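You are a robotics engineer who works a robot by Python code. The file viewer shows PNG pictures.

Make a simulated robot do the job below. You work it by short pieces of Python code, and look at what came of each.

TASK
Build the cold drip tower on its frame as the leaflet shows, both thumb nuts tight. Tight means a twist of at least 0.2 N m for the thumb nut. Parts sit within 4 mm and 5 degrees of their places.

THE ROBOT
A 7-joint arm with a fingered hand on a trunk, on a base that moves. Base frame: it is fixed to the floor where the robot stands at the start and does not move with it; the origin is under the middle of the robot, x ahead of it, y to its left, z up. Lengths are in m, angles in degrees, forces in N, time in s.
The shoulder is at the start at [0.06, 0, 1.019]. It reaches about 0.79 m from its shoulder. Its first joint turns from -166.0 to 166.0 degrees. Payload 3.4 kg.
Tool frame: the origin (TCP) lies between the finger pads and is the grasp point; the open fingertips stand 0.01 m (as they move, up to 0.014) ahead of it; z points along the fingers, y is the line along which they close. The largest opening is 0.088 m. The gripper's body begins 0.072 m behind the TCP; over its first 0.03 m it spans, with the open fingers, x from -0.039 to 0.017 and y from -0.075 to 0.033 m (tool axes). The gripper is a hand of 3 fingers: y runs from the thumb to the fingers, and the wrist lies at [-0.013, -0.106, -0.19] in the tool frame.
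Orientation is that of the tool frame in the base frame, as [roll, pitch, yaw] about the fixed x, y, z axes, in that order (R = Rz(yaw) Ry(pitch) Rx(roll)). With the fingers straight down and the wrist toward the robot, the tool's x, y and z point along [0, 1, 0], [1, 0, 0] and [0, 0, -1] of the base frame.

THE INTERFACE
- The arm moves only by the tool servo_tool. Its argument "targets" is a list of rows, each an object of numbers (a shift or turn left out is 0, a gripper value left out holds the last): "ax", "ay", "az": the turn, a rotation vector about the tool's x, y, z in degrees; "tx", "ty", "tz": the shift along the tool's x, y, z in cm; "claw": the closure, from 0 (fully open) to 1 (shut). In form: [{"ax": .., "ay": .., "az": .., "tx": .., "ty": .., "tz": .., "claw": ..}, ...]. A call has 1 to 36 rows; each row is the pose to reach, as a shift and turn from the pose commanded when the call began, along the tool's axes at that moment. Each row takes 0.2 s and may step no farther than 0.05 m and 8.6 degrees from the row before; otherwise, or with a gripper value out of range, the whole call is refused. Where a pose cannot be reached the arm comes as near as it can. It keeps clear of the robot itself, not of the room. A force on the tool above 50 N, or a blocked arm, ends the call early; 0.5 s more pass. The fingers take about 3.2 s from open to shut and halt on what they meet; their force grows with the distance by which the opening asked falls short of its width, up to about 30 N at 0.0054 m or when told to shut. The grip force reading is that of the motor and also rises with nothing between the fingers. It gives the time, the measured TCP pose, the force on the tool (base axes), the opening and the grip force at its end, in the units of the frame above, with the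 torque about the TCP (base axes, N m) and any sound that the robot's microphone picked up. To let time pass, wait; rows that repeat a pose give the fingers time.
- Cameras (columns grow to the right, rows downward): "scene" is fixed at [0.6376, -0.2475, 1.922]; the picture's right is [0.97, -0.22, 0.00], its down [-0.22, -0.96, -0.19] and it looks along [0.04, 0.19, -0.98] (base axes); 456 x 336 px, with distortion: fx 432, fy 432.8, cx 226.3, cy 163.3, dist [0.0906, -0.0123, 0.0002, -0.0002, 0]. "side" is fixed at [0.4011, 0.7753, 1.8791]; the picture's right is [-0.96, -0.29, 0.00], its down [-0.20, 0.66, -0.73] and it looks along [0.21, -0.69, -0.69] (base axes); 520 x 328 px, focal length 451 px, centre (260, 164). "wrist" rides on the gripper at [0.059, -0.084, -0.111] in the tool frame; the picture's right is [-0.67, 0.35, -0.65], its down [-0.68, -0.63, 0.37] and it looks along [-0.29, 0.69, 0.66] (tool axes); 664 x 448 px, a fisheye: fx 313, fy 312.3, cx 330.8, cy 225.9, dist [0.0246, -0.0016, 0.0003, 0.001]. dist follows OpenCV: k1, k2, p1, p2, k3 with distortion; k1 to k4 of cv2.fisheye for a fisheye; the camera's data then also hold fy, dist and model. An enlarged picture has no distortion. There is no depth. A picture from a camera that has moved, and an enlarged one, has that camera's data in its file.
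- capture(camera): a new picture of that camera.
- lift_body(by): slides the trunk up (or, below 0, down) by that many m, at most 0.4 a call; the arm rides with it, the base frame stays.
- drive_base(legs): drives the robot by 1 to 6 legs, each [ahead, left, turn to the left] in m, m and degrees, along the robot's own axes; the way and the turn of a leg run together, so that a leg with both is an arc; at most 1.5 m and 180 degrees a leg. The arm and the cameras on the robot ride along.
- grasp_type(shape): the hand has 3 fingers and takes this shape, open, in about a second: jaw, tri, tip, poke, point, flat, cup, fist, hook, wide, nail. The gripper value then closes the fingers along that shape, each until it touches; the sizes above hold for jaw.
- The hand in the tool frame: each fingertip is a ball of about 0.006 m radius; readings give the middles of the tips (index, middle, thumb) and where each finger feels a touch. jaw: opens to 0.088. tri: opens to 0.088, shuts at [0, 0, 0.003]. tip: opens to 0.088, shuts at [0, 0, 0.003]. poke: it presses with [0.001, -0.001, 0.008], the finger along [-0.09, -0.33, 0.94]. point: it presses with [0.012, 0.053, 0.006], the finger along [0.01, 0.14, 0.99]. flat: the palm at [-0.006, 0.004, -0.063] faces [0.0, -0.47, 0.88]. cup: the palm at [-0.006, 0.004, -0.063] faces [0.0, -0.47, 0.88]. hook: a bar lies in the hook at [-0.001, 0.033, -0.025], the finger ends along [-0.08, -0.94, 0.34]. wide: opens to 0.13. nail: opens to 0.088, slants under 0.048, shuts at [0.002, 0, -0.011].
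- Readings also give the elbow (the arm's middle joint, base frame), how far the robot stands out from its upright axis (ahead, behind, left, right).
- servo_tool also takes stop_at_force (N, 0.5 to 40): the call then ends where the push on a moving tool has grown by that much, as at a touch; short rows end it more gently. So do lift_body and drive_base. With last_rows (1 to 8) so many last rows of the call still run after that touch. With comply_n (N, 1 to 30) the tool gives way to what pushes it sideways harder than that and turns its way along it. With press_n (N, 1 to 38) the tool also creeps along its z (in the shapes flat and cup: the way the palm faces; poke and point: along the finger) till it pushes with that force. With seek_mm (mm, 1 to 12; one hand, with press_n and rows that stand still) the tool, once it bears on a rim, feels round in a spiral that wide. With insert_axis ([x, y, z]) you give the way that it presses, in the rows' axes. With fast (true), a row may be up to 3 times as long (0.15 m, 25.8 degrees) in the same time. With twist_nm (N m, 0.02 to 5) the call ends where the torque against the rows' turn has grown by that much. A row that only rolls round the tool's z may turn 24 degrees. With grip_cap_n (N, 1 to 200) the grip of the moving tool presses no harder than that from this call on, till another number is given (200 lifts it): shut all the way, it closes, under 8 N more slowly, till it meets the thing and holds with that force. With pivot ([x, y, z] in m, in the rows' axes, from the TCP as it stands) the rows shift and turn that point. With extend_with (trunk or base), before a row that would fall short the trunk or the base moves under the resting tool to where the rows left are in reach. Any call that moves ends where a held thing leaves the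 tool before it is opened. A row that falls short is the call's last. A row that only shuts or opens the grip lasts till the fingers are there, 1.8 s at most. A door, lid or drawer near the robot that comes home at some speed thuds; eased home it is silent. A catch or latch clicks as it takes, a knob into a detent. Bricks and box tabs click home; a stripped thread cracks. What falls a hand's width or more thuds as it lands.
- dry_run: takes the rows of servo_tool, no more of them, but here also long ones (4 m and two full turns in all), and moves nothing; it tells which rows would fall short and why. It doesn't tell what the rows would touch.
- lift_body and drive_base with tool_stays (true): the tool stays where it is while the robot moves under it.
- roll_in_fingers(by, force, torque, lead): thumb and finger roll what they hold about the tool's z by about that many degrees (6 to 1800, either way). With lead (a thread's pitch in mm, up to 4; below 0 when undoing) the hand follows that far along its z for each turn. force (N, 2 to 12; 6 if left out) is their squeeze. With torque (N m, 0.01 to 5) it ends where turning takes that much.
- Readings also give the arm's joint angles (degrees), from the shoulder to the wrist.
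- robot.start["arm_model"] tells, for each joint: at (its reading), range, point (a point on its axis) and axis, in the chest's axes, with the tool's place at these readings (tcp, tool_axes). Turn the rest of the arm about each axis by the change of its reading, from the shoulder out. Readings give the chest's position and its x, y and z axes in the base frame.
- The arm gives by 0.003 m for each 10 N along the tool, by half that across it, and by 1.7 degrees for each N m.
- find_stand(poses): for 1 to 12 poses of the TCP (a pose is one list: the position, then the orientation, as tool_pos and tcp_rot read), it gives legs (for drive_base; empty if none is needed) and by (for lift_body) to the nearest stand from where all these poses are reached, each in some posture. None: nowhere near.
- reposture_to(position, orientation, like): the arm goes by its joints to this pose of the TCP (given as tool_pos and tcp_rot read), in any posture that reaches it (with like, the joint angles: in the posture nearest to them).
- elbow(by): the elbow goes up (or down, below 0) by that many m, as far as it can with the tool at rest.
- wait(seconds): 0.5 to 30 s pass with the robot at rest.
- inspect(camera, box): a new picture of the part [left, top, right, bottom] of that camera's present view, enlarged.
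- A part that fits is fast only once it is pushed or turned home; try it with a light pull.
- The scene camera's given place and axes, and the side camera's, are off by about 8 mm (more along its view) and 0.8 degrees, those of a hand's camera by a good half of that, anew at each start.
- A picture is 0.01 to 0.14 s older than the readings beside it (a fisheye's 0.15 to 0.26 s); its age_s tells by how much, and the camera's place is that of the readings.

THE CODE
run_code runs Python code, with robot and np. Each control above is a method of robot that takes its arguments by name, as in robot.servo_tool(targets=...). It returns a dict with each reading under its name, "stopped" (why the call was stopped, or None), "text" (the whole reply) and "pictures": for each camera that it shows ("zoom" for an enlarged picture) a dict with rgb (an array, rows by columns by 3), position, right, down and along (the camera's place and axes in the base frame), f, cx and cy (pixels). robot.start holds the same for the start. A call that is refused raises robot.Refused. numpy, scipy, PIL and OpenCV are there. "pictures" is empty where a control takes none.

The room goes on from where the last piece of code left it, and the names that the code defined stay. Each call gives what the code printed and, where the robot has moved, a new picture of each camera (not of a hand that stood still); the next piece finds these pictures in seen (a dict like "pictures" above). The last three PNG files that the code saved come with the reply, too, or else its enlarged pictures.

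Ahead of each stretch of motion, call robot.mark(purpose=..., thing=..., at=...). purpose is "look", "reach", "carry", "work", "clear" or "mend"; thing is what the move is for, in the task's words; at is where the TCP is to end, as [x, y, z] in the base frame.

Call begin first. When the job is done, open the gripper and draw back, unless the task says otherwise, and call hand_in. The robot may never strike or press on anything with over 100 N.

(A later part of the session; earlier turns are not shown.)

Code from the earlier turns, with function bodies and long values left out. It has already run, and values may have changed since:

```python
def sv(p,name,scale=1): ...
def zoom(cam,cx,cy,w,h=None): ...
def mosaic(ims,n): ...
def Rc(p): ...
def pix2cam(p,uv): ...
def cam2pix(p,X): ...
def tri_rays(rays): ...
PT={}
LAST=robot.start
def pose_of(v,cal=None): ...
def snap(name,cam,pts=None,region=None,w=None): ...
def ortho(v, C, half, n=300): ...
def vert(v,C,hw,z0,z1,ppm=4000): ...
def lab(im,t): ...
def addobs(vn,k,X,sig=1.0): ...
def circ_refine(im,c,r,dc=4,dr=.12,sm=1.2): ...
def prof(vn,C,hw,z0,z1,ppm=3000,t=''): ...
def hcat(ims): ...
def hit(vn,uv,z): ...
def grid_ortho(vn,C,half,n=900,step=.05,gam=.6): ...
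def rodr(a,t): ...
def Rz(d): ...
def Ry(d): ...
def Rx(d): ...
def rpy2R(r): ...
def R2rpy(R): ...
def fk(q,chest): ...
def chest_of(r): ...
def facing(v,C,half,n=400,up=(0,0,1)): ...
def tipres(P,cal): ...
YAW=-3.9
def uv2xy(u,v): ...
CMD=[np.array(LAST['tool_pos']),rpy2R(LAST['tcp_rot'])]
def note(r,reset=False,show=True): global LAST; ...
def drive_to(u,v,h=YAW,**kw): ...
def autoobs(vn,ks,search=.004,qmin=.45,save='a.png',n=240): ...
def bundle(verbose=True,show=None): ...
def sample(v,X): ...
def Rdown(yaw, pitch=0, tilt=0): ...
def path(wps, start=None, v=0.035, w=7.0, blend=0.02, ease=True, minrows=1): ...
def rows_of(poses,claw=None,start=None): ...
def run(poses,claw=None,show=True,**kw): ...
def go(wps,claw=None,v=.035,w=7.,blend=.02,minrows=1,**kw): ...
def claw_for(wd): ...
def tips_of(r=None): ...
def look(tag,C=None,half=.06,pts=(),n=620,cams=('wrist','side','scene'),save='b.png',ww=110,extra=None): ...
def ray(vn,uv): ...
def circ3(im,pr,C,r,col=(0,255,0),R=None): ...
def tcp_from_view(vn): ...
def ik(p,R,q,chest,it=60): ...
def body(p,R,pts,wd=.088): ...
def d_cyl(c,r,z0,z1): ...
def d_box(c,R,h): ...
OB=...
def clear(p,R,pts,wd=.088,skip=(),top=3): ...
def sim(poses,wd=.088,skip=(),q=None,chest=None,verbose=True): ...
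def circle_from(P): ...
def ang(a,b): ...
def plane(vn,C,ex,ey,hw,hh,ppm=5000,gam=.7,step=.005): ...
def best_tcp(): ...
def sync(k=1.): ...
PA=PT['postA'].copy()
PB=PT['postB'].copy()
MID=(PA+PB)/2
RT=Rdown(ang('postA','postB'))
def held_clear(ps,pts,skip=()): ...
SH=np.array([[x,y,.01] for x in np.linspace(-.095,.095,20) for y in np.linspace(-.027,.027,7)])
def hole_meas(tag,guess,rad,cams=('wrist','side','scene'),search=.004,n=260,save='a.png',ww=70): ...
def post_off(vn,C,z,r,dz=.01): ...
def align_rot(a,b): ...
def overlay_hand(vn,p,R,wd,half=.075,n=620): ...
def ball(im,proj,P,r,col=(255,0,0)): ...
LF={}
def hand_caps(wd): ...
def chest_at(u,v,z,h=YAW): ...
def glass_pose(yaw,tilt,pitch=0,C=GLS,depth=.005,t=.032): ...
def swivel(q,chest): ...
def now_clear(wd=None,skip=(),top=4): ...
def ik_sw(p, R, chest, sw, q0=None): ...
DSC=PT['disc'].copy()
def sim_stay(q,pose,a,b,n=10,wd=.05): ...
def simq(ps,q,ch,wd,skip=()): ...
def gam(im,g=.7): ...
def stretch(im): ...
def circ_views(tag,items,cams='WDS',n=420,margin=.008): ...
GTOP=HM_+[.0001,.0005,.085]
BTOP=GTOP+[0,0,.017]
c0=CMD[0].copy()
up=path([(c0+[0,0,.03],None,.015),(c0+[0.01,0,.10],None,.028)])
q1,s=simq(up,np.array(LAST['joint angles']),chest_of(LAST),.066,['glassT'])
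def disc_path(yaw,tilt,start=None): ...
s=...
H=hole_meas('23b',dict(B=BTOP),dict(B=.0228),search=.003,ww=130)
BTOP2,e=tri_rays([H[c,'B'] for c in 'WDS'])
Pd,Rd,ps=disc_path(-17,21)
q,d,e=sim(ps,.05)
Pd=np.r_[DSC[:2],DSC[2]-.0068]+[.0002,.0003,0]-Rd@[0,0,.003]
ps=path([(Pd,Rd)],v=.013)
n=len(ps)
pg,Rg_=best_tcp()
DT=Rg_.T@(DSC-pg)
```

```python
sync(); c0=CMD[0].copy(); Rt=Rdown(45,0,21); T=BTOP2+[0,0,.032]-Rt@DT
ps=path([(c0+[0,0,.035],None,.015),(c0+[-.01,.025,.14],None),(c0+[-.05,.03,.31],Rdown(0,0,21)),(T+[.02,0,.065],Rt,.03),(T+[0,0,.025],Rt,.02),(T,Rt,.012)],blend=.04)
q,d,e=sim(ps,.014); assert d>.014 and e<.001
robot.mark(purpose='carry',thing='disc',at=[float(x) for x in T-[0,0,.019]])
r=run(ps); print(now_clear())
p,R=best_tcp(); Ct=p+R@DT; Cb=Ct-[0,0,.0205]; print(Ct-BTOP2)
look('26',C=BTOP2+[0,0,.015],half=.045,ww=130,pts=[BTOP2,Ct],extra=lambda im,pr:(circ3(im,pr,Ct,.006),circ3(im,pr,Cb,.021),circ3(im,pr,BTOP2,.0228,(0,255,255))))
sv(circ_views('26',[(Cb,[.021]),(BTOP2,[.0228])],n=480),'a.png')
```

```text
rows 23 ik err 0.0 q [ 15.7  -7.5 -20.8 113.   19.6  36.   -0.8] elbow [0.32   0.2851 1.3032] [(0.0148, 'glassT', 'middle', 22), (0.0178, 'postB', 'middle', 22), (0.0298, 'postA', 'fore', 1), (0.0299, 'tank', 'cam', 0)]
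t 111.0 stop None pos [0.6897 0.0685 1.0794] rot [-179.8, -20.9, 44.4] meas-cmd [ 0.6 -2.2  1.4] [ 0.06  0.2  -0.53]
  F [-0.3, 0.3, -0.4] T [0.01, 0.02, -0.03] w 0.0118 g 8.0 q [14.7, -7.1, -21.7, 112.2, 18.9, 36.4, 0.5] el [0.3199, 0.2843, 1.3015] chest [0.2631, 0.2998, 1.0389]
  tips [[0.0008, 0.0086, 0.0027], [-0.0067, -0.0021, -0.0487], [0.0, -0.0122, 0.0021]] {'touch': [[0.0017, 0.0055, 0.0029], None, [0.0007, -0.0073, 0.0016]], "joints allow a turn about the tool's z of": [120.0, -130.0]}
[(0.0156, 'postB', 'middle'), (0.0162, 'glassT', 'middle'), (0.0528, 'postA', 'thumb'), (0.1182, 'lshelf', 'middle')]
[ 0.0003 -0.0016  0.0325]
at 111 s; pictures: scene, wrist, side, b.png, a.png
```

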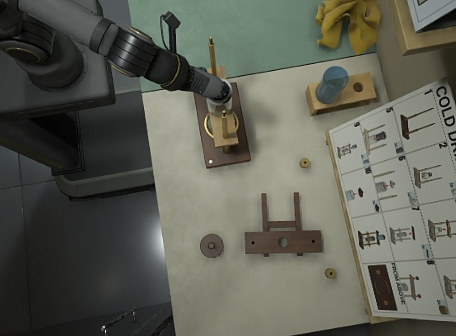

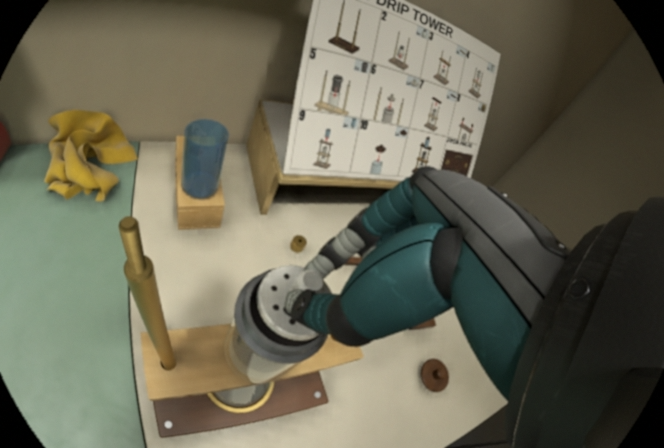

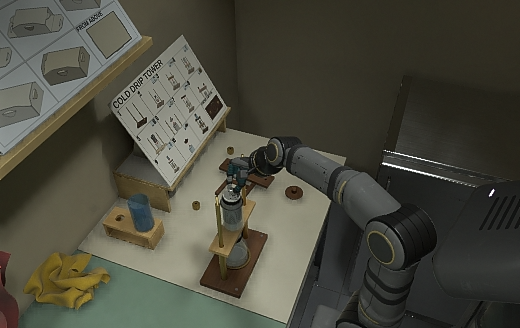

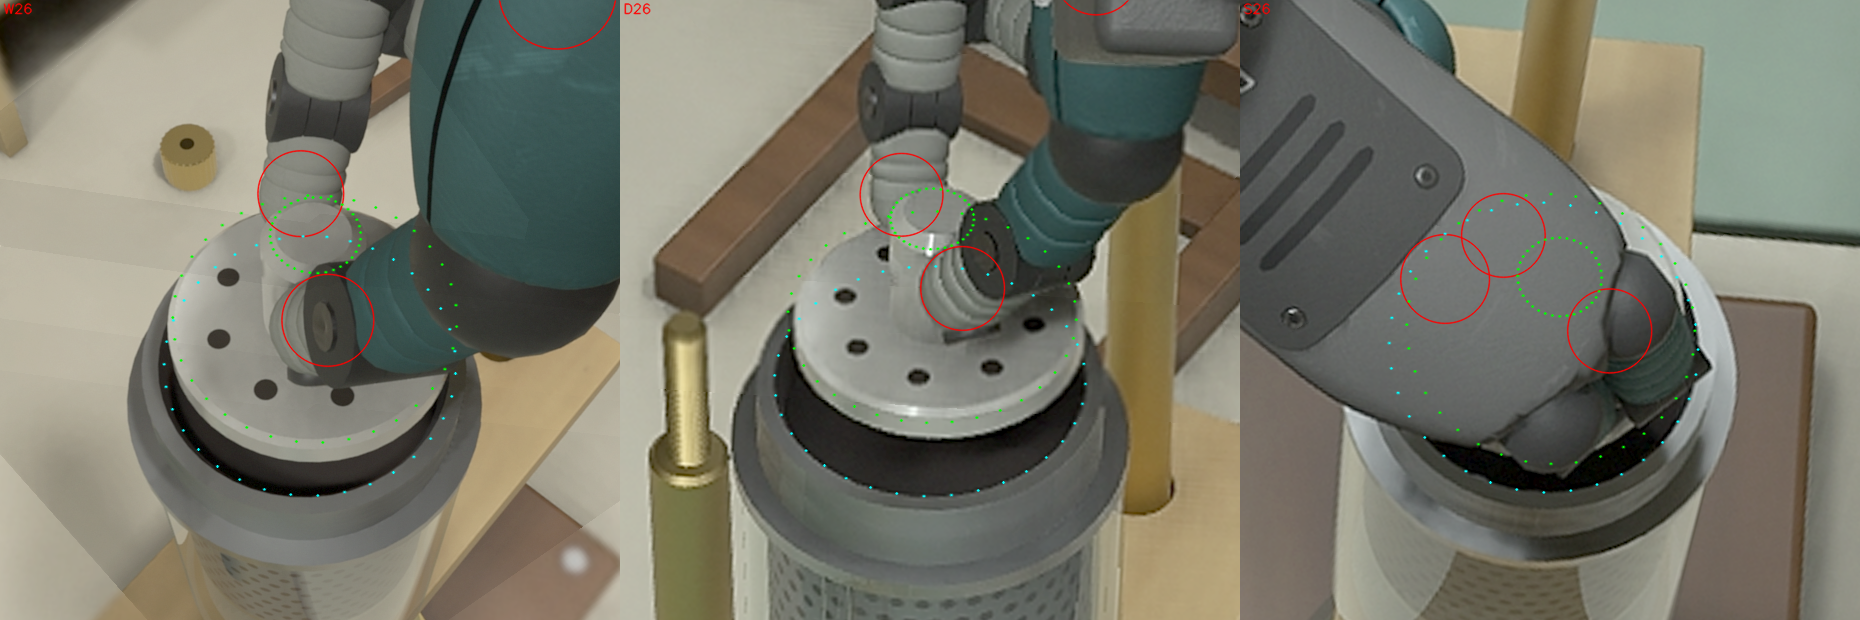

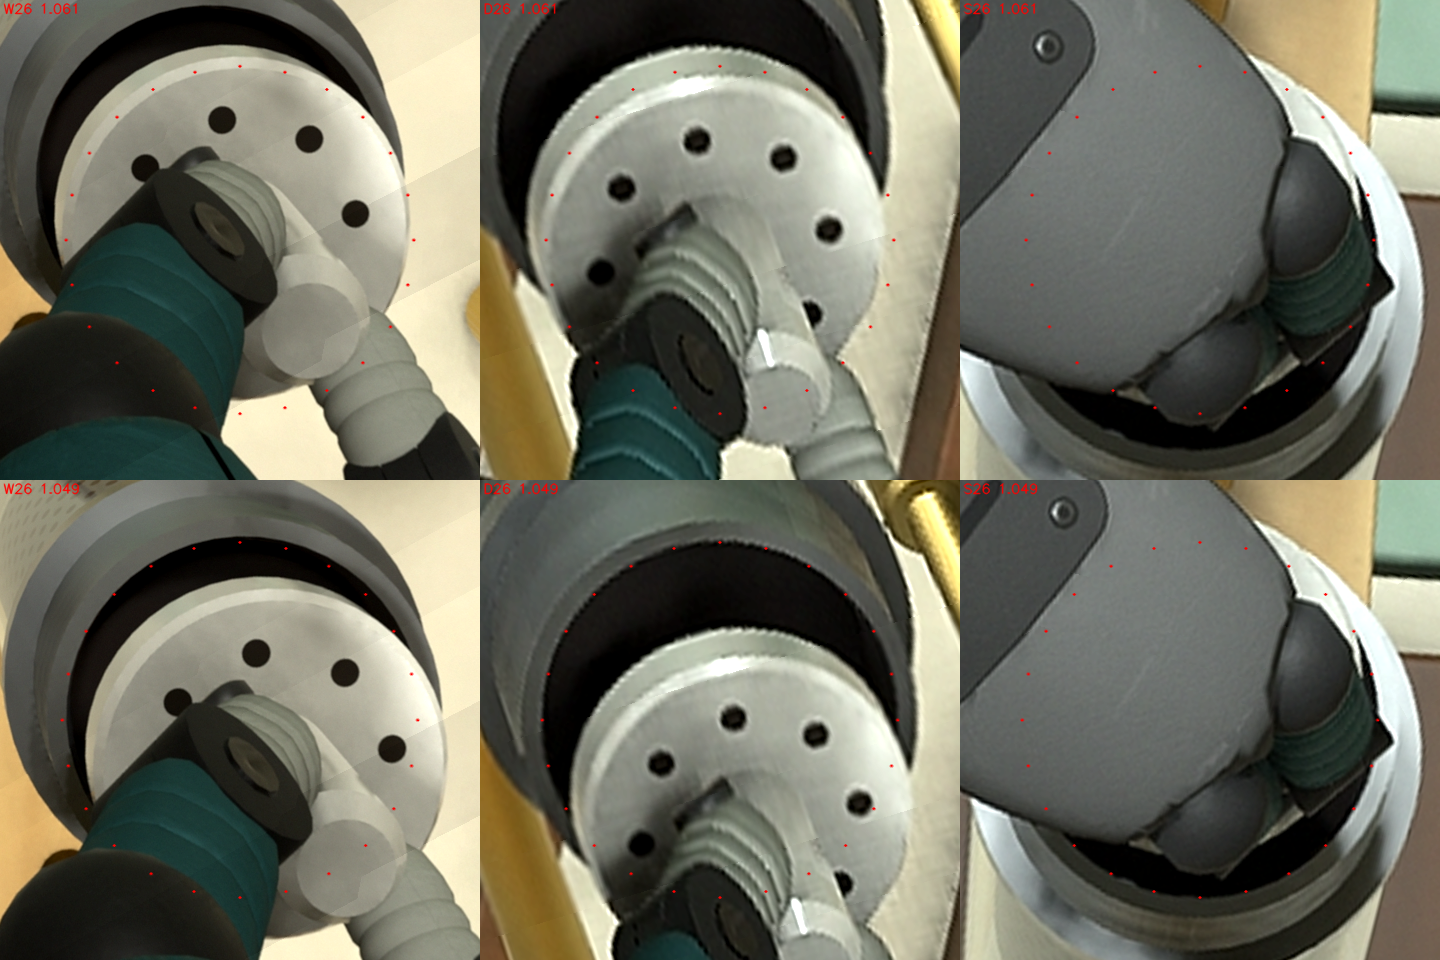

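```python
c0=CMD[0].copy(); dxy=np.array([.0006,.0014,0]); D=.0245
ps=[(c0+dxy*min(1,b/.003)+[0,0,-b],CMD[1]) for b in (.002,.005,.009,.013,.017,.02,.0225,D)]
r=run(ps,stop_at_force=2.5)
p,R=best_tcp(); Ct=p+R@DT; print(Ct-BTOP2)
look('27',C=BTOP2+[0,0,.005],half=.045,ww=130,pts=[BTOP2,Ct],extra=lambda im,pr:(circ3(im,pr,BTOP2,.0228,(0,255,255))))
```

```text
t 113.1 stop stopped in row 8: the force on the tool changed by as much as was asked; the commanded pose now lies on the row's line, as far along as the tool got pos [0.6901 0.0723 1.0586] rot [-179.7, -21.1, 44.4] meas-cmd [0. 0. 0.] [0. 0. 0.]
  F [-0.5, -0.7, 1.7] T [0.01, -0.01, -0.03] w 0.0103 g 7.6 q [14.2, -6.4, -22.0, 115.2, 20.8, 33.0, -1.6] el [0.3244, 0.2854, 1.3024] chest [0.263, 0.2998, 1.0389]
  tips [[0.0008, 0.0086, 0.0027], [-0.0067, -0.0021, -0.0487], [-0.0004, -0.0117, 0.0019]] {'touch': [[0.0011, 0.0061, 0.0026], None, [0.0013, -0.0084, 0.0015]], "joints allow a turn about the tool's z of": [130.0, -140.0], 'stopped in row 8': "the force on the tool changed by as much as was asked; the commanded pose now lies on the row's line, as far along as the tool got"}
[0.0001 0.0013 0.0134]
at 113 s; pictures: scene, wrist, side, b.png
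```

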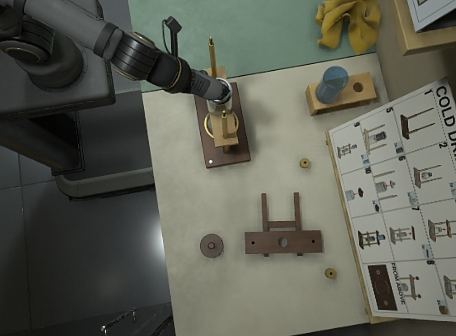

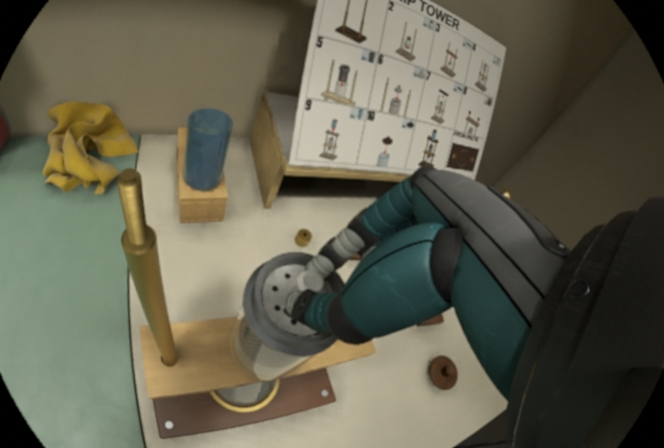

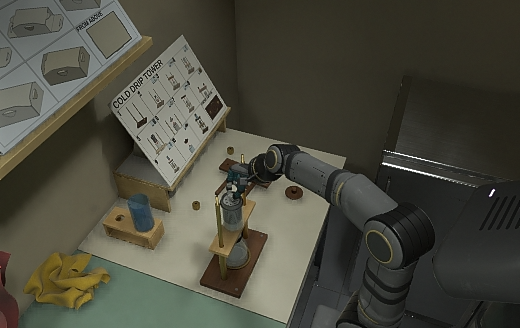

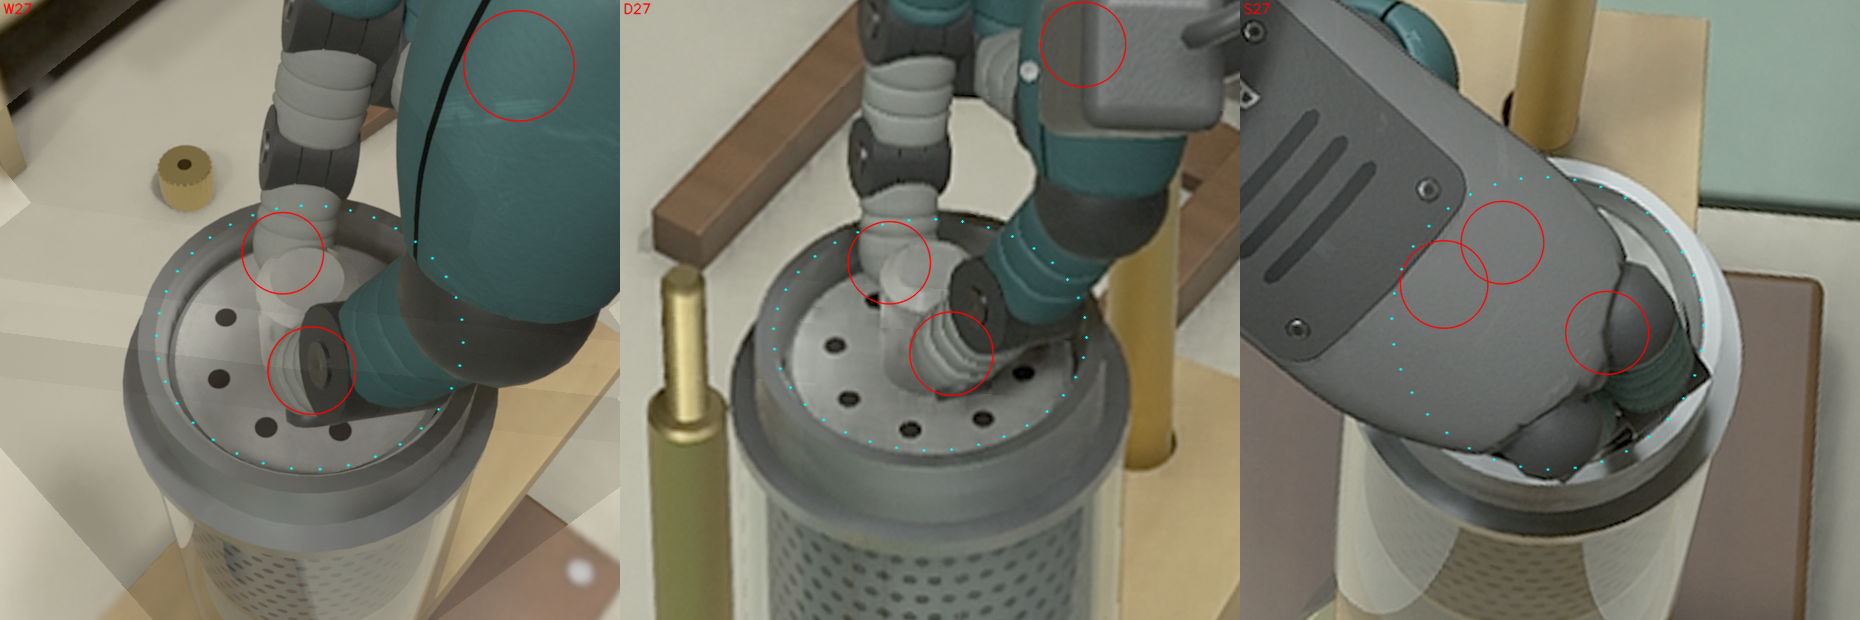

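```python
sync(); c0=CMD[0].copy(); OB['knob']=d_cyl(MID,.007,1.04,1.062)
up=path([(c0+[0,0,.025],None,.012),(c0+[0,0,.115],Rdown(70,0,0),.028)])
q,d,e=sim(up,.022,['glassT','knob']); assert d>.012
robot.mark(purpose='clear',thing='disc',at=[float(x) for x in up[-1][0]])
r=run([tuple(CMD)]+up,claw_for(.022))
RD=Rdown(ang('D1','D2')); GD=PT['D0']+RD@[.0006,.001,0]+[0,0,-.0026]
robot.mark(purpose='reach',thing='dark shelf',at=[float(x) for x in GD])
r=note(robot.grasp_type(shape='jaw'))
look('28',C=BTOP2+[0,0,.005],half=.045,ww=130,pts=[BTOP2],extra=lambda im,pr:(circ3(im,pr,BTOP2,.0228,(0,255,255))))
print(tips_of())
r=drive_to(.238,-.06); sync()
ps=path([(GD+[-.01,0,.17],Rdown(150)),(GD+[0,0,.08],RD),(GD+[0,0,.035],RD,.022)],blend=.04); q,d,e=sim(ps,.08); sim(path([(GD,RD)],start=ps[-1]),q=q)
```

```text
rows 9 ik err 0.0 q [ 12.2  -2.7 -20.5  87.1  10.4  60.  -19. ] elbow [0.3395 0.2786 1.3009] [(0.0191, 'postB', 'middle', 0), (0.0485, 'postA', 'thumb', 0), (0.1029, 'lshelf', 'middle', 0), (0.1269, 'postBl', 'middle', 0)]
t 116.6 stop None pos [0.6888 0.0712 1.175 ] rot [-179.9, 0.1, 70.3] meas-cmd [-0.4 -0.9  0.6] [-0.06  0.13  0.3 ]
  F [0.3, 0.5, 0.5] T [0.0, -0.01, -0.01] w 0.0213 g 0.1 q [12.3, -2.7, -20.6, 87.2, 10.6, 60.1, -19.5] el [0.3407, 0.2758, 1.3013] chest [0.2632, 0.2998, 1.0389]
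  tips [[0.001, 0.0169, 0.0037], [-0.0072, -0.0031, -0.0398], [-0.0007, -0.0173, 0.0039]] {"joints allow a turn about the tool's z of": [110.0, -80.0]}
t 117.5 stop None pos [0.6888 0.071  1.1747] rot [-179.9, 0.0, 70.3] meas-cmd [-0.4 -1.1  0.3] [0.03 0.09 0.3 ]
  F [1.0, 0.1, -0.6] T [0.03, -0.01, 0.01] w 0.0851 g 0.0 q [12.3, -2.7, -20.6, 87.2, 10.7, 60.1, -19.5] el [0.3407, 0.2758, 1.3013] chest [0.2632, 0.2998, 1.0389]
  tips [[0.004, 0.0487, 0.0022], [-0.009, 0.044, 0.0035], [-0.0008, -0.0496, 0.0026]] {}
[[0.736  0.0584 1.1724]
 [0.7272 0.0477 1.1711]
 [0.6418 0.087  1.1722]]
t 120.1 stop None pos [ 0.6624 -0.2978  1.1736] rot [-179.8, 0.1, 70.5] meas-cmd [0. 0. 0.] [0. 0. 0.]
  F [0.5, 0.6, 0.1] T [-0.01, 0.02, 0.03] w 0.088 g 0.0 q [12.3, -2.6, -20.6, 87.1, 10.7, 60.1, -19.5] el [0.3139, -0.0936, 1.2978] chest [0.2361, -0.0726, 1.0391]
  tips [[0.0047, 0.0487, 0.0019], [-0.0096, 0.0499, 0.0042], [-0.0001, -0.0507, 0.0002]] {}
rows 18 ik err 0.0 q [  25.3   63.7   -8.8   51.2   42.3   83.8 -123. ] elbow [ 0.5125 -0.1999  1.1246] [(0.099, 'leaflet', 'palm', 17), (0.1883, 'postB', 'elbow', 17), (0.194, 'lshelf', 'index', 14), (0.2134, 'postBl', 'index', 14)]
rows 3 ik err 0.0 q [  25.5   68.    -8.5   50.    42.7   81.2 -124.7] elbow [ 0.517  -0.2034  1.1056] [(0.0932, 'leaflet', 'j7', 2), (0.188, 'postB', 'elbow', 1), (0.2087, 'lshelf', 'index', 0), (0.2112, 'postBl', 'index', 0)]
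at 120 s; pictures: scene, wrist, side, b.png
```

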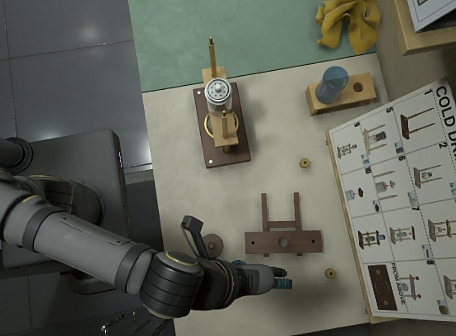

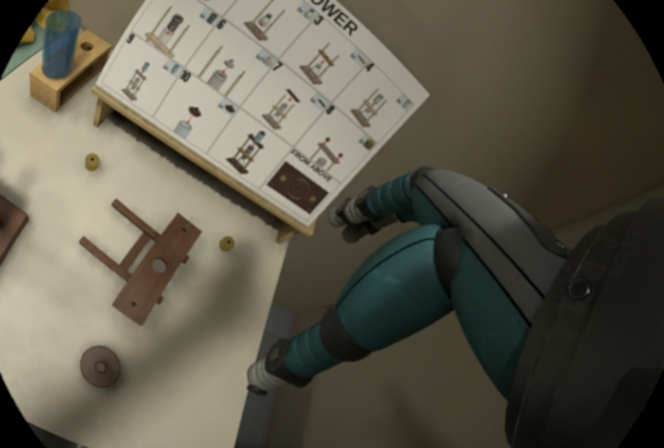

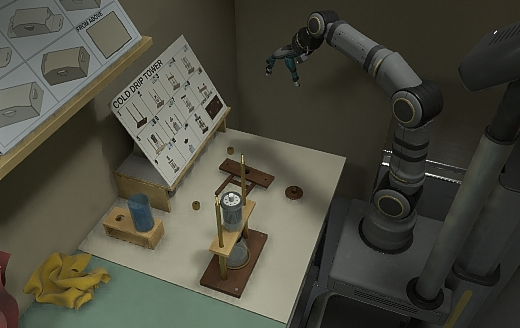

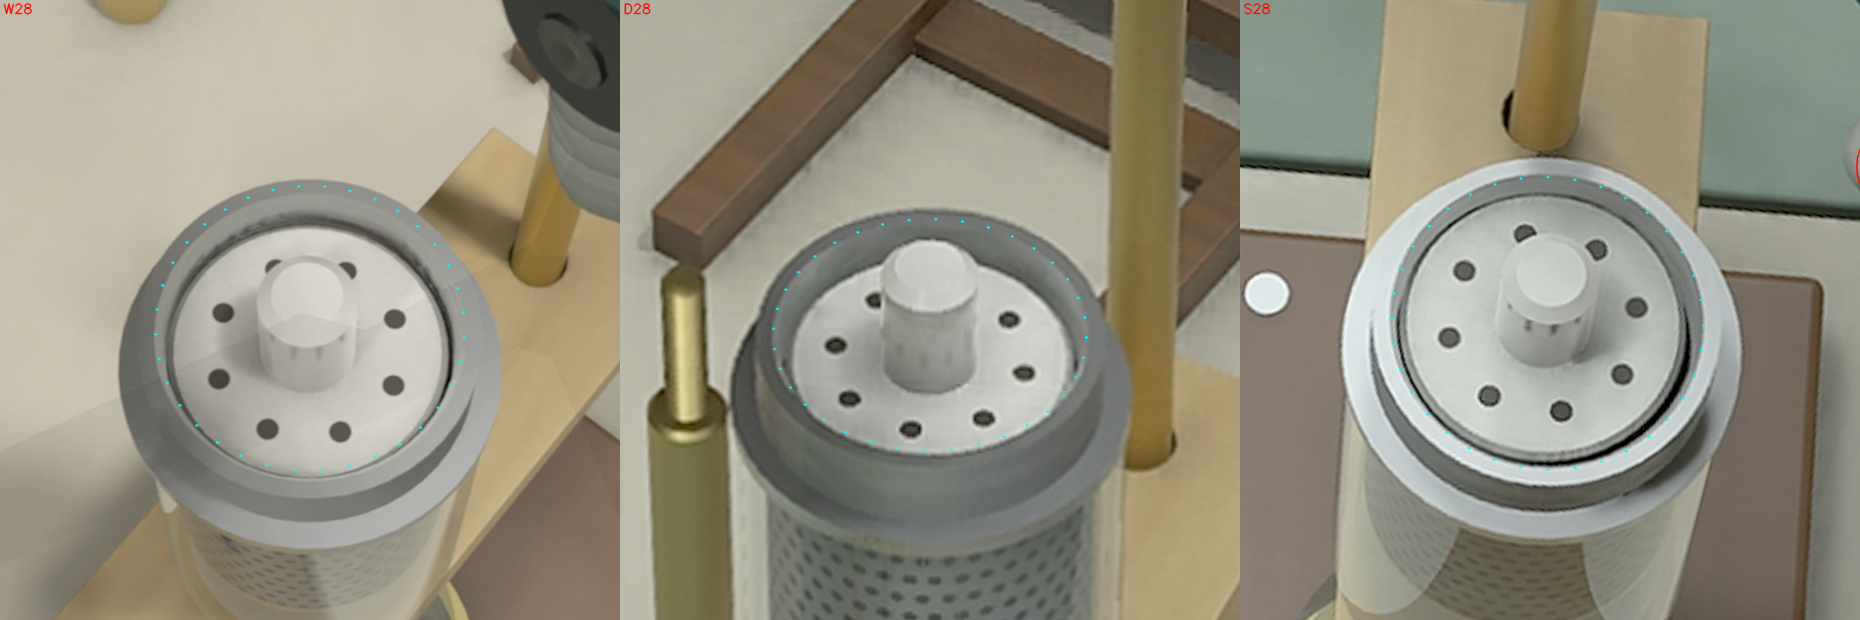

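```python
r=run(ps,claw_for(.066))
H=hole_meas('29',{k:PT[k] for k in ('D1','D0','D2')},dict(D1=.0038,D0=.0124,D2=.0038),search=.003)
print(best_tcp()[0]-CMD[0])
sv(plane('W29',PT['D0']-RD[:,1]*.027,-RD[:,0],[0,0,1],.11,.03,7000,gam=.5),'b.png')
```

```text
t 124.1 stop None pos [ 0.7659 -0.2646  0.8366] rot [179.8, 0.1, 167.6] meas-cmd [ 0.2 -0.1 -0.9] [ 0.17 -0.14 -0.02]
  F [0.1, -0.1, 0.2] T [0.01, 0.01, 0.04] w 0.0679 g 0.2 q [26.6, 63.9, -6.1, 50.6, 40.2, 83.4, -122.2] el [0.5075, -0.2, 1.1199] chest [0.2363, -0.0739, 1.0401]
  tips [[0.0052, 0.039, 0.004], [-0.009, 0.0387, 0.0028], [0.0004, -0.0395, 0.0029]] {"joints allow a turn about the tool's z of": [230.0, -20.0]}
W29 D1 [-0.11 -1.21] r 3.82 q 1.16
W29 D0 [-0.43 -0.95] r 12.51 q 0.98
W29 D2 [-0.57 -0.97] r 3.77 q 0.74
D29 D1 [0.03 0.02] r 3.63 q 0.87
D29 D0 [-0.19 -0.13] r 12.26 q 0.48
D29 D2 [0.   0.08] r 3.59 q 0.81
S29 D1 [0.09 0.03] r 3.85 q 1.11
S29 D0 [ 0.05 -0.18] r 12.55 q 0.65
S29 D2 [0.15 0.09] r 3.8 q 0.99
[ 0.0005 -0.0001 -0.0002]
at 124 s; pictures: scene, wrist, side, a.png, b.png
```

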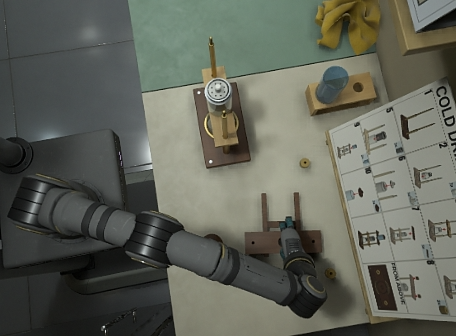

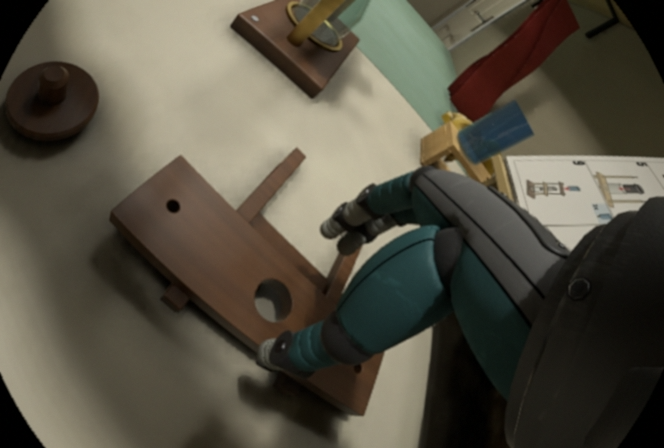

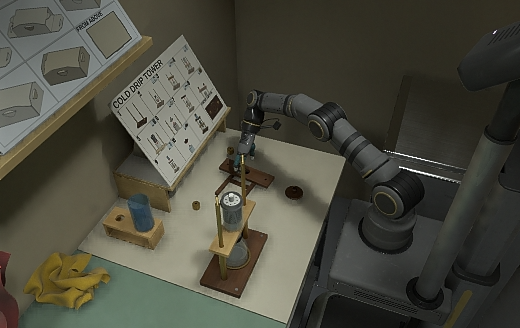

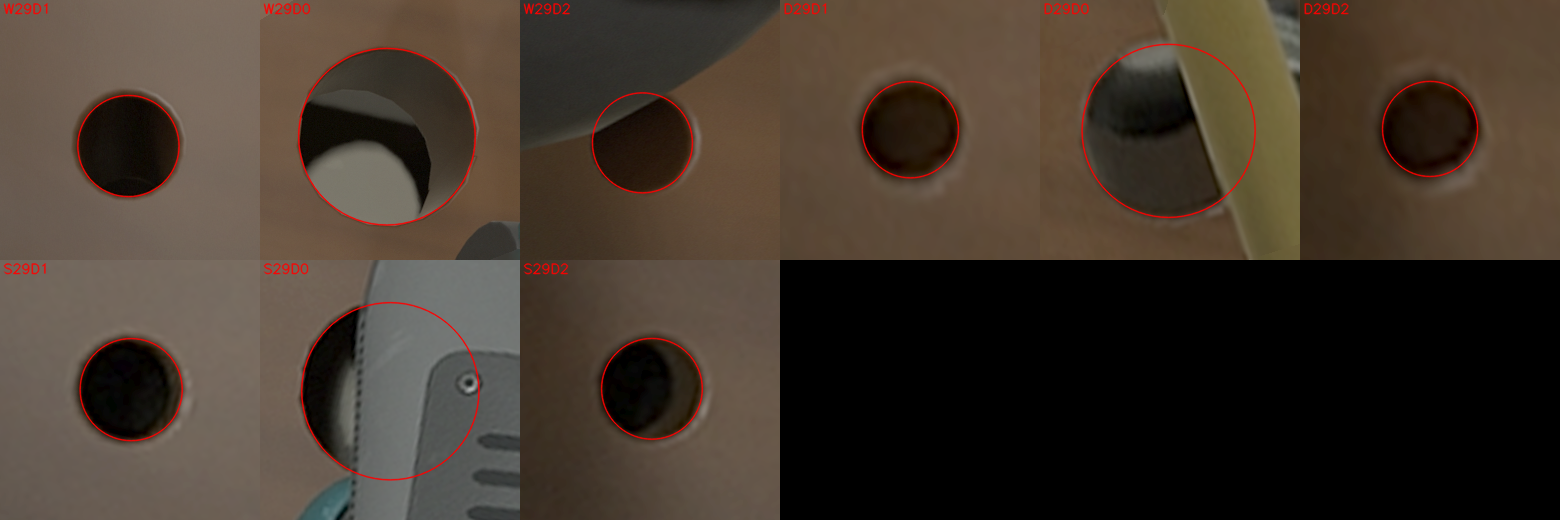

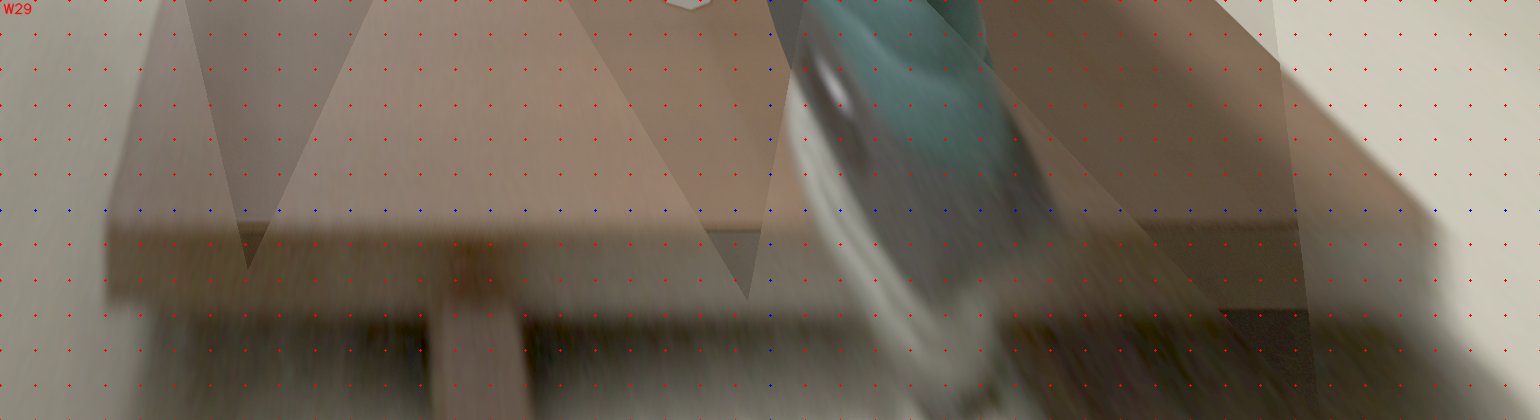

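```python
sync(); G=GD+[-.0003,-.0007,0]
ps=path([(G,RD)],v=.015); n=len(ps)
r=run(ps+[ps[-1]]*2,[claw_for(.066)]*n+[1,1],grip_cap_n=20)
assert r['grip_force']>15 and .04<r['width']<.052 and all(t is not None for t in r['touch'])
pg,Rg_=best_tcp(); ST=Rg_.T@(PT['D0']+[-.0003,-.0007,0]-pg); print(ST)
T=np.r_[MID[:2],1.152]-RT@ST; c0=CMD[0].copy()
ps=path([(c0+[0,0,.04],None,.018),(np.array([.74,-.19,1.16]),Rdown(125)),(T+[0,-.03,.03],RT,.03),(T+[0,0,.015],RT,.02),(T,RT,.01)],blend=.04)
q,d,e=sim(ps,.046); hc=held_clear(ps,SH); print(hc); assert d>.015 and hc[0][0]>.005 and e<.001
robot.mark(purpose='carry',thing='dark shelf',at=[float(T[0]),float(T[1]),1.116])
r=run(ps)
zt=best_tcp()[0][2]+.0022
H=hole_meas('30',dict(A=np.r_[PA[:2],zt],M=np.r_[MID[:2],zt],B=np.r_[PB[:2],zt]),dict(A=.0038,M=.0124,B=.0038),search=.007)
HA,ea=tri_rays([H[c,'A'] for c in 'WDS']); HB,eb=tri_rays([H[c,'B'] for c in 'WS']); HM,em=tri_rays([H[c,'M'] for c in 'WDS'])
print((HA-PA)*1000,np.array(ea)*1000,(HB-PB)*1000,np.array(eb)*1000,(HM-MID)*1000,np.array(em)*1000,np.linalg.norm(HA-HB))
```

```text
t 127.5 stop None pos [ 0.7665 -0.2663  0.8023] rot [-179.5, -0.1, 167.7] meas-cmd [ 1.1 -1.1 -0.2] [-0.47  0.2   0.08]
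  F [-0.3, 0.3, 0.9] T [0.01, 0.0, 0.02] w 0.0468 g 19.1 q [26.8, 68.2, -5.7, 49.3, 40.0, 80.6, -123.7] el [0.5166, -0.2062, 1.1066] chest [0.2364, -0.0739, 1.0401]
  tips [[0.0046, 0.0264, 0.0033], [-0.009, 0.0281, 0.0027], [-0.0001, -0.0327, 0.0032]] {'mean force': [0.03, 0.09, -0.2], 'touch': [[0.0054, 0.0246, 0.0032], [-0.0087, 0.0241, 0.0029], [-0.0002, -0.0298, 0.0039]], "joints allow a turn about the tool's z of": [230.0, -10.0]}
[ 0.0015 -0.0009 -0.0028]
rows 24 ik err 0.0 q [ -8.8  -5.9  19.1  95.2 -17.8  58.4  34.1] elbow [ 0.3016 -0.0662  1.3028] [(0.0369, 'postB', 'thumb', 17), (0.066, 'postA', 'index', 23), (0.0805, 'knob', 'index', 23), (0.0892, 'glassT', 'index', 23)]
[(0.0062, 'postA', 23), (0.0062, 'postB', 23), (0.0107, 'postA', 22), (0.0107, 'postB', 22), (0.0191, 'postA', 21)]
t 133.6 stop None pos [0.6894 0.0708 1.1488] rot [179.9, 0.0, 86.2] meas-cmd [-0.7  2.  -0.4] [-0.01 -0.1   0.2 ]
  F [0.4, -0.1, -0.7] T [0.05, -0.04, 0.02] w 0.0461 g 20.1 q [-10.2, -5.7, 17.2, 95.1, -17.7, 58.2, 33.4] el [0.2975, -0.0651, 1.3018] chest [0.2353, -0.0725, 1.0394]
  tips [[0.0046, 0.0264, 0.0033], [-0.009, 0.0281, 0.0027], [-0.0001, -0.0327, 0.0032]] {'touch': [[0.0045, 0.0238, 0.0037], [-0.0097, 0.0239, 0.0022], [0.0003, -0.0292, 0.003]], "joints allow a turn about the tool's z of": [80.0, -130.0]}
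W30 A [-1.43 -0.36] r 3.97 q 1.07
W30 M [-1.65 -1.44] r 12.63 q 1.06
W30 B [-1.68 -1.91] r 3.83 q 1.11
D30 A [-2.25 -1.68] r 3.77 q 1.15
D30 M [-2.28 -1.18] r 12.53 q 0.87
D30 B [-2.42 -0.85] r 3.49 q 0.69
S30 A [-2.44 -0.34] r 3.98 q 1.13
S30 M [-2.19 -1.02] r 12.29 q 0.98
S30 B [-2.23 -0.36] r 3.68 q 0.81
[-2.5196 -0.7095 20.1991] [0.2964 0.1769 0.2034] [-2.2958 -0.6927 20.0543] [0.0091 0.0091] [-2.1755 -1.1142 19.3715] [0.2699 0.2449 0.0496] 0.15003265962631804
at 134 s; pictures: scene, wrist, side, a.png
```

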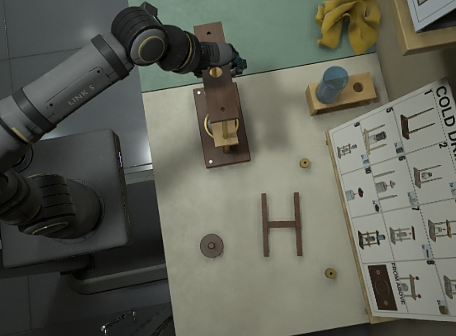

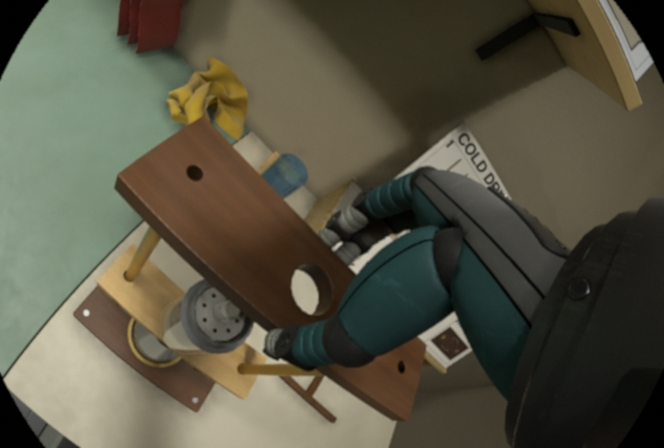

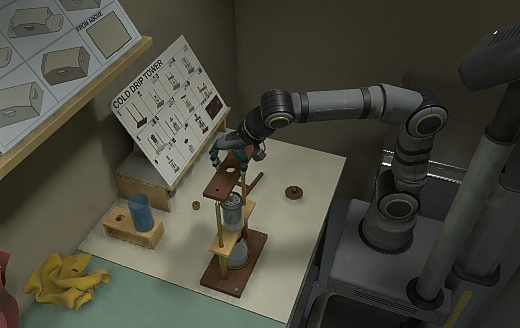

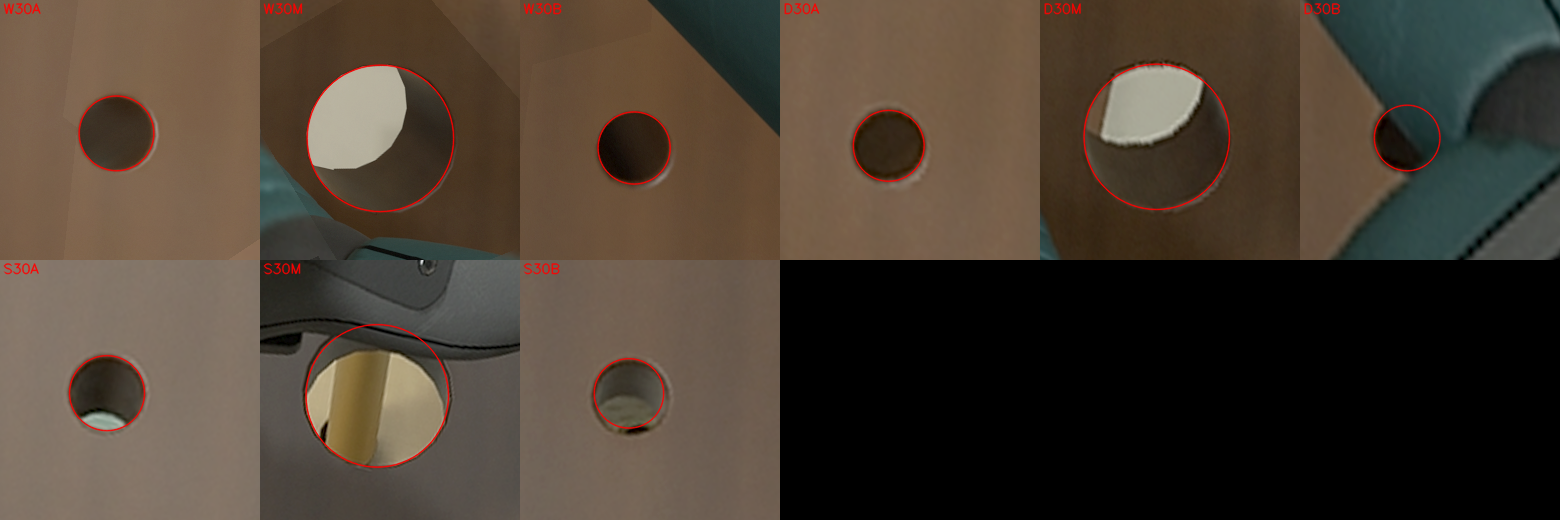

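```python
c0=CMD[0].copy(); dxy=np.array([.0023,.0008,0]); D=.0365
ps=[(c0+dxy*min(1,b/.002)+[0,0,-b],CMD[1]) for b in (.0015,.004,.0065,.009,.012,.016,.021,.026,.030,.033,.035,D)]
r=run(ps,stop_at_force=4)
zt=best_tcp()[0][2]+.003; print(zt)
look('31',C=MID-[0,0,.015],half=.11,ww=130,pts=[PA,PB])
H=hole_meas('31b',dict(A=np.r_[PA[:2],zt],M=np.r_[MID[:2],zt],B=np.r_[PB[:2],zt]),dict(A=.0038,M=.0124,B=.0038),search=.003)
```

```text
t 136.8 stop stopped in row 12: the force on the tool changed by as much as was asked; the commanded pose now lies on the row's line, as far along as the tool got pos [0.693  0.0712 1.1153] rot [180.0, 0.1, 86.2] meas-cmd [0. 0. 0.] [0. 0. 0.]
  F [0.8, 0.6, -1.2] T [0.0, 0.01, 0.01] w 0.0468 g 19.9 q [-10.2, -5.5, 17.5, 101.0, -19.2, 52.5, 36.0] el [0.3025, -0.0643, 1.3022] chest [0.2353, -0.0725, 1.0393]
  tips [[0.0046, 0.0264, 0.0033], [-0.0096, 0.0271, 0.0027], [0.001, -0.0342, 0.0033]] {'touch': [[0.0047, 0.024, 0.0024], [-0.0084, 0.024, 0.0036], [0.0008, -0.0303, 0.003]], "joints allow a turn about the tool's z of": [90.0, -130.0], 'stopped in row 12': "the force on the tool changed by as much as was asked; the commanded pose now lies on the row's line, as far along as the tool got"}
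1.1184666575588855
W31b A [0.78 1.46] r 3.84 q 0.75
W31b M [0.58 1.07] r 12.55 q 1.01
W31b B [0.99 0.64] r 3.8 q 0.77
D31b A [0.34 0.78] r 3.74 q 0.73
D31b M [0.01 0.89] r 12.52 q 0.62
D31b B [-1.83  2.38] r 2.13 q 0.67
S31b A [0.54 0.9 ] r 3.77 q 0.79
S31b M [0.09 0.85] r 12.34 q 0.79
S31b B [-0.16  1.38] r 3.86 q 0.72
at 137 s; pictures: scene, wrist, side, b.png, a.png
```

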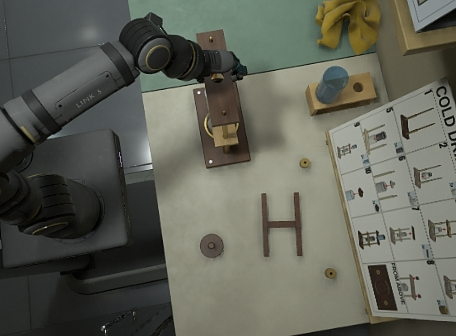

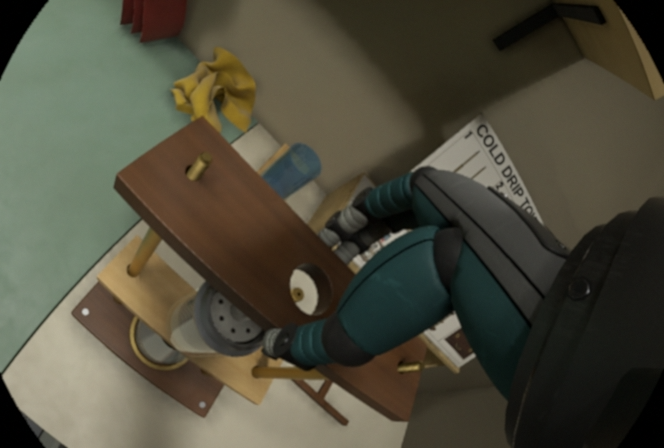

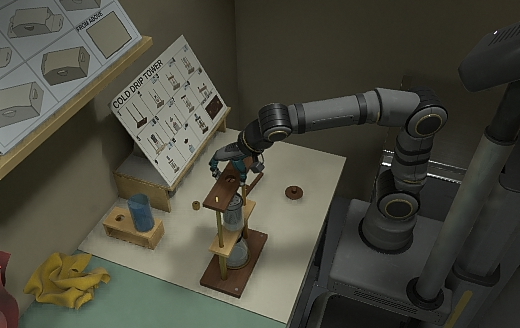

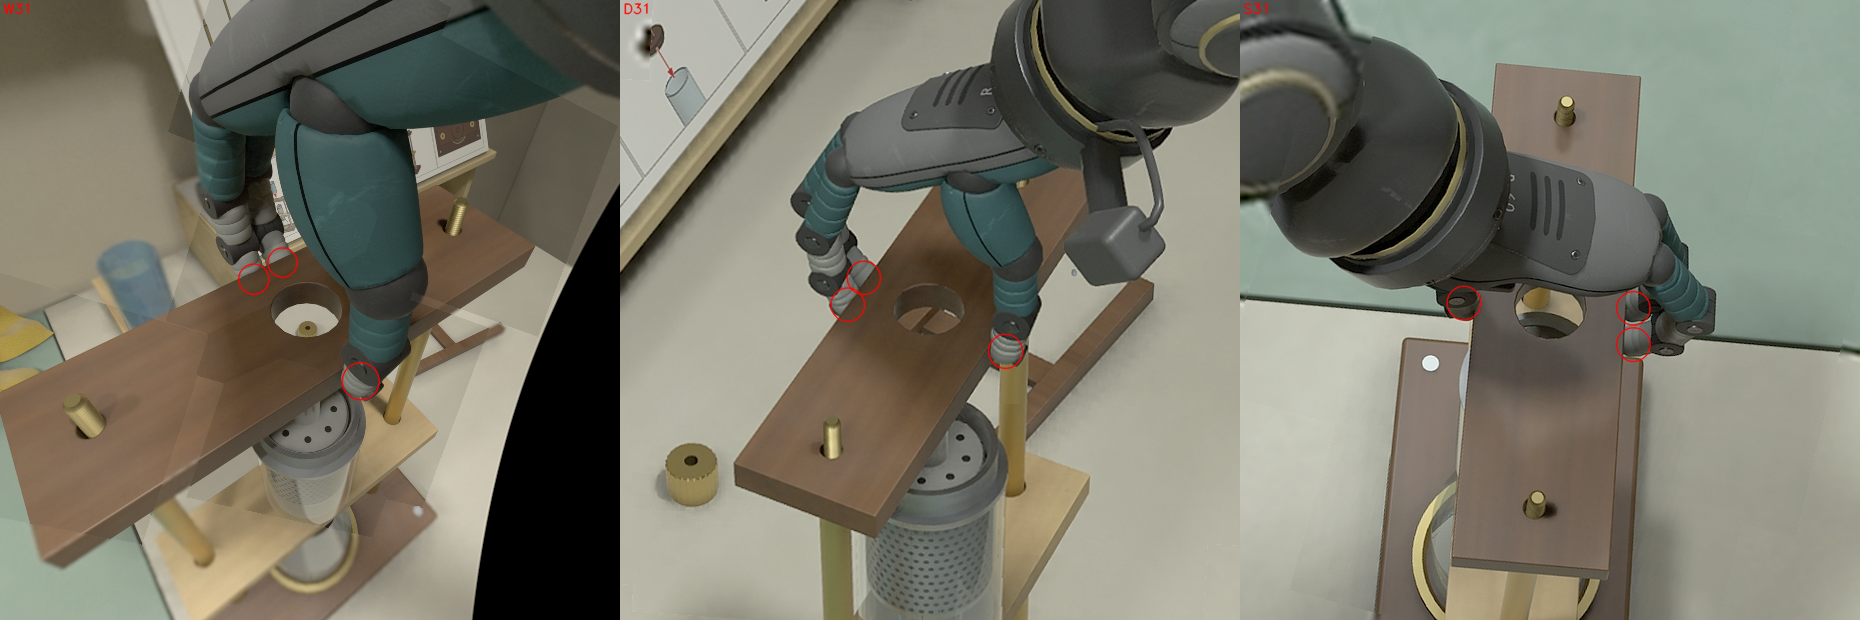

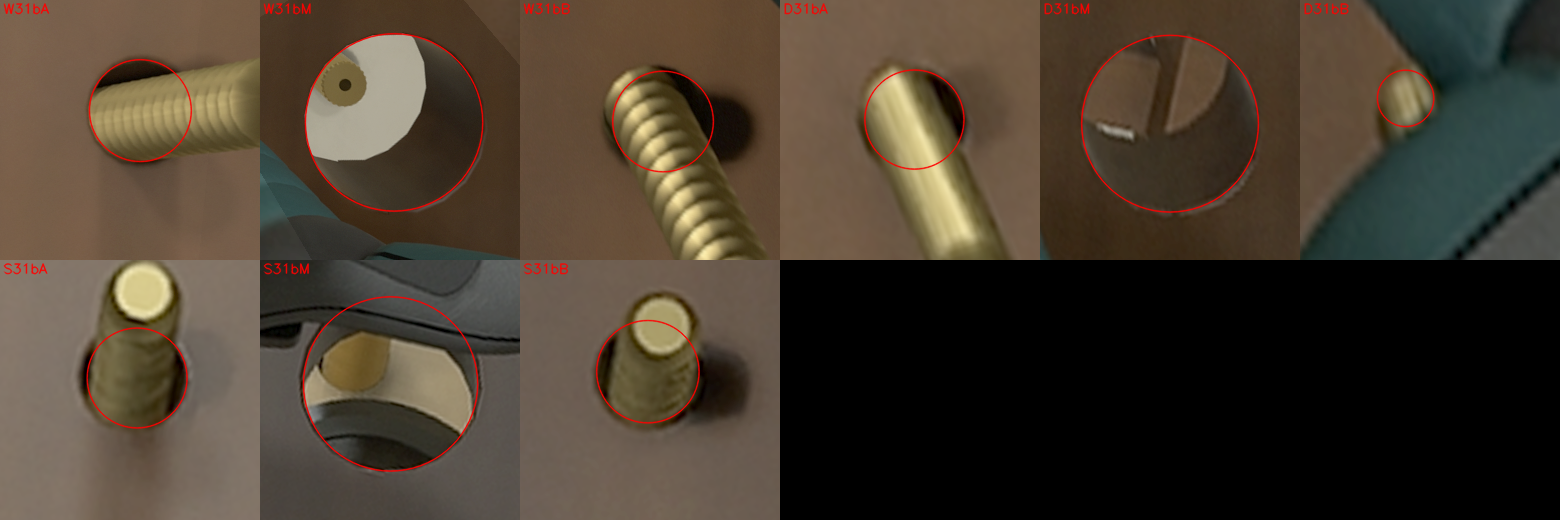

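```python
U=Rz(YAW)[:,0];V=Rz(YAW)[:,1]
print([ (k,np.round([PT[k]@U,PT[k]@V],4)) for k in ('nut1','nut2')], LF['BL']@U,LF['BL']@V,LF['BR']@U,LF['BR']@V)
C=U*.93+V*.03+[0,0,.89]
sv(hcat([plane(vn,C,U,[0,0,1],.06,.07,4000,step=.01) for vn in ('W17','W18','W19','W24','D0')]),'a.png')
sv(hcat([plane(vn,U*.93+V*v+[0,0,.9],U,V,.06,.06,4000,step=.01) for v in (.02,-.38) for vn in ('S0','D0')]),'b.png')
```

```text
[('nut1', array([ 0.8792, -0.0241])), ('nut2', array([ 0.8828, -0.3062]))] 0.9285422223125389 0.023671492486765738 0.9276547468786823 -0.40242063053065835
at 137 s; pictures: b.png
```

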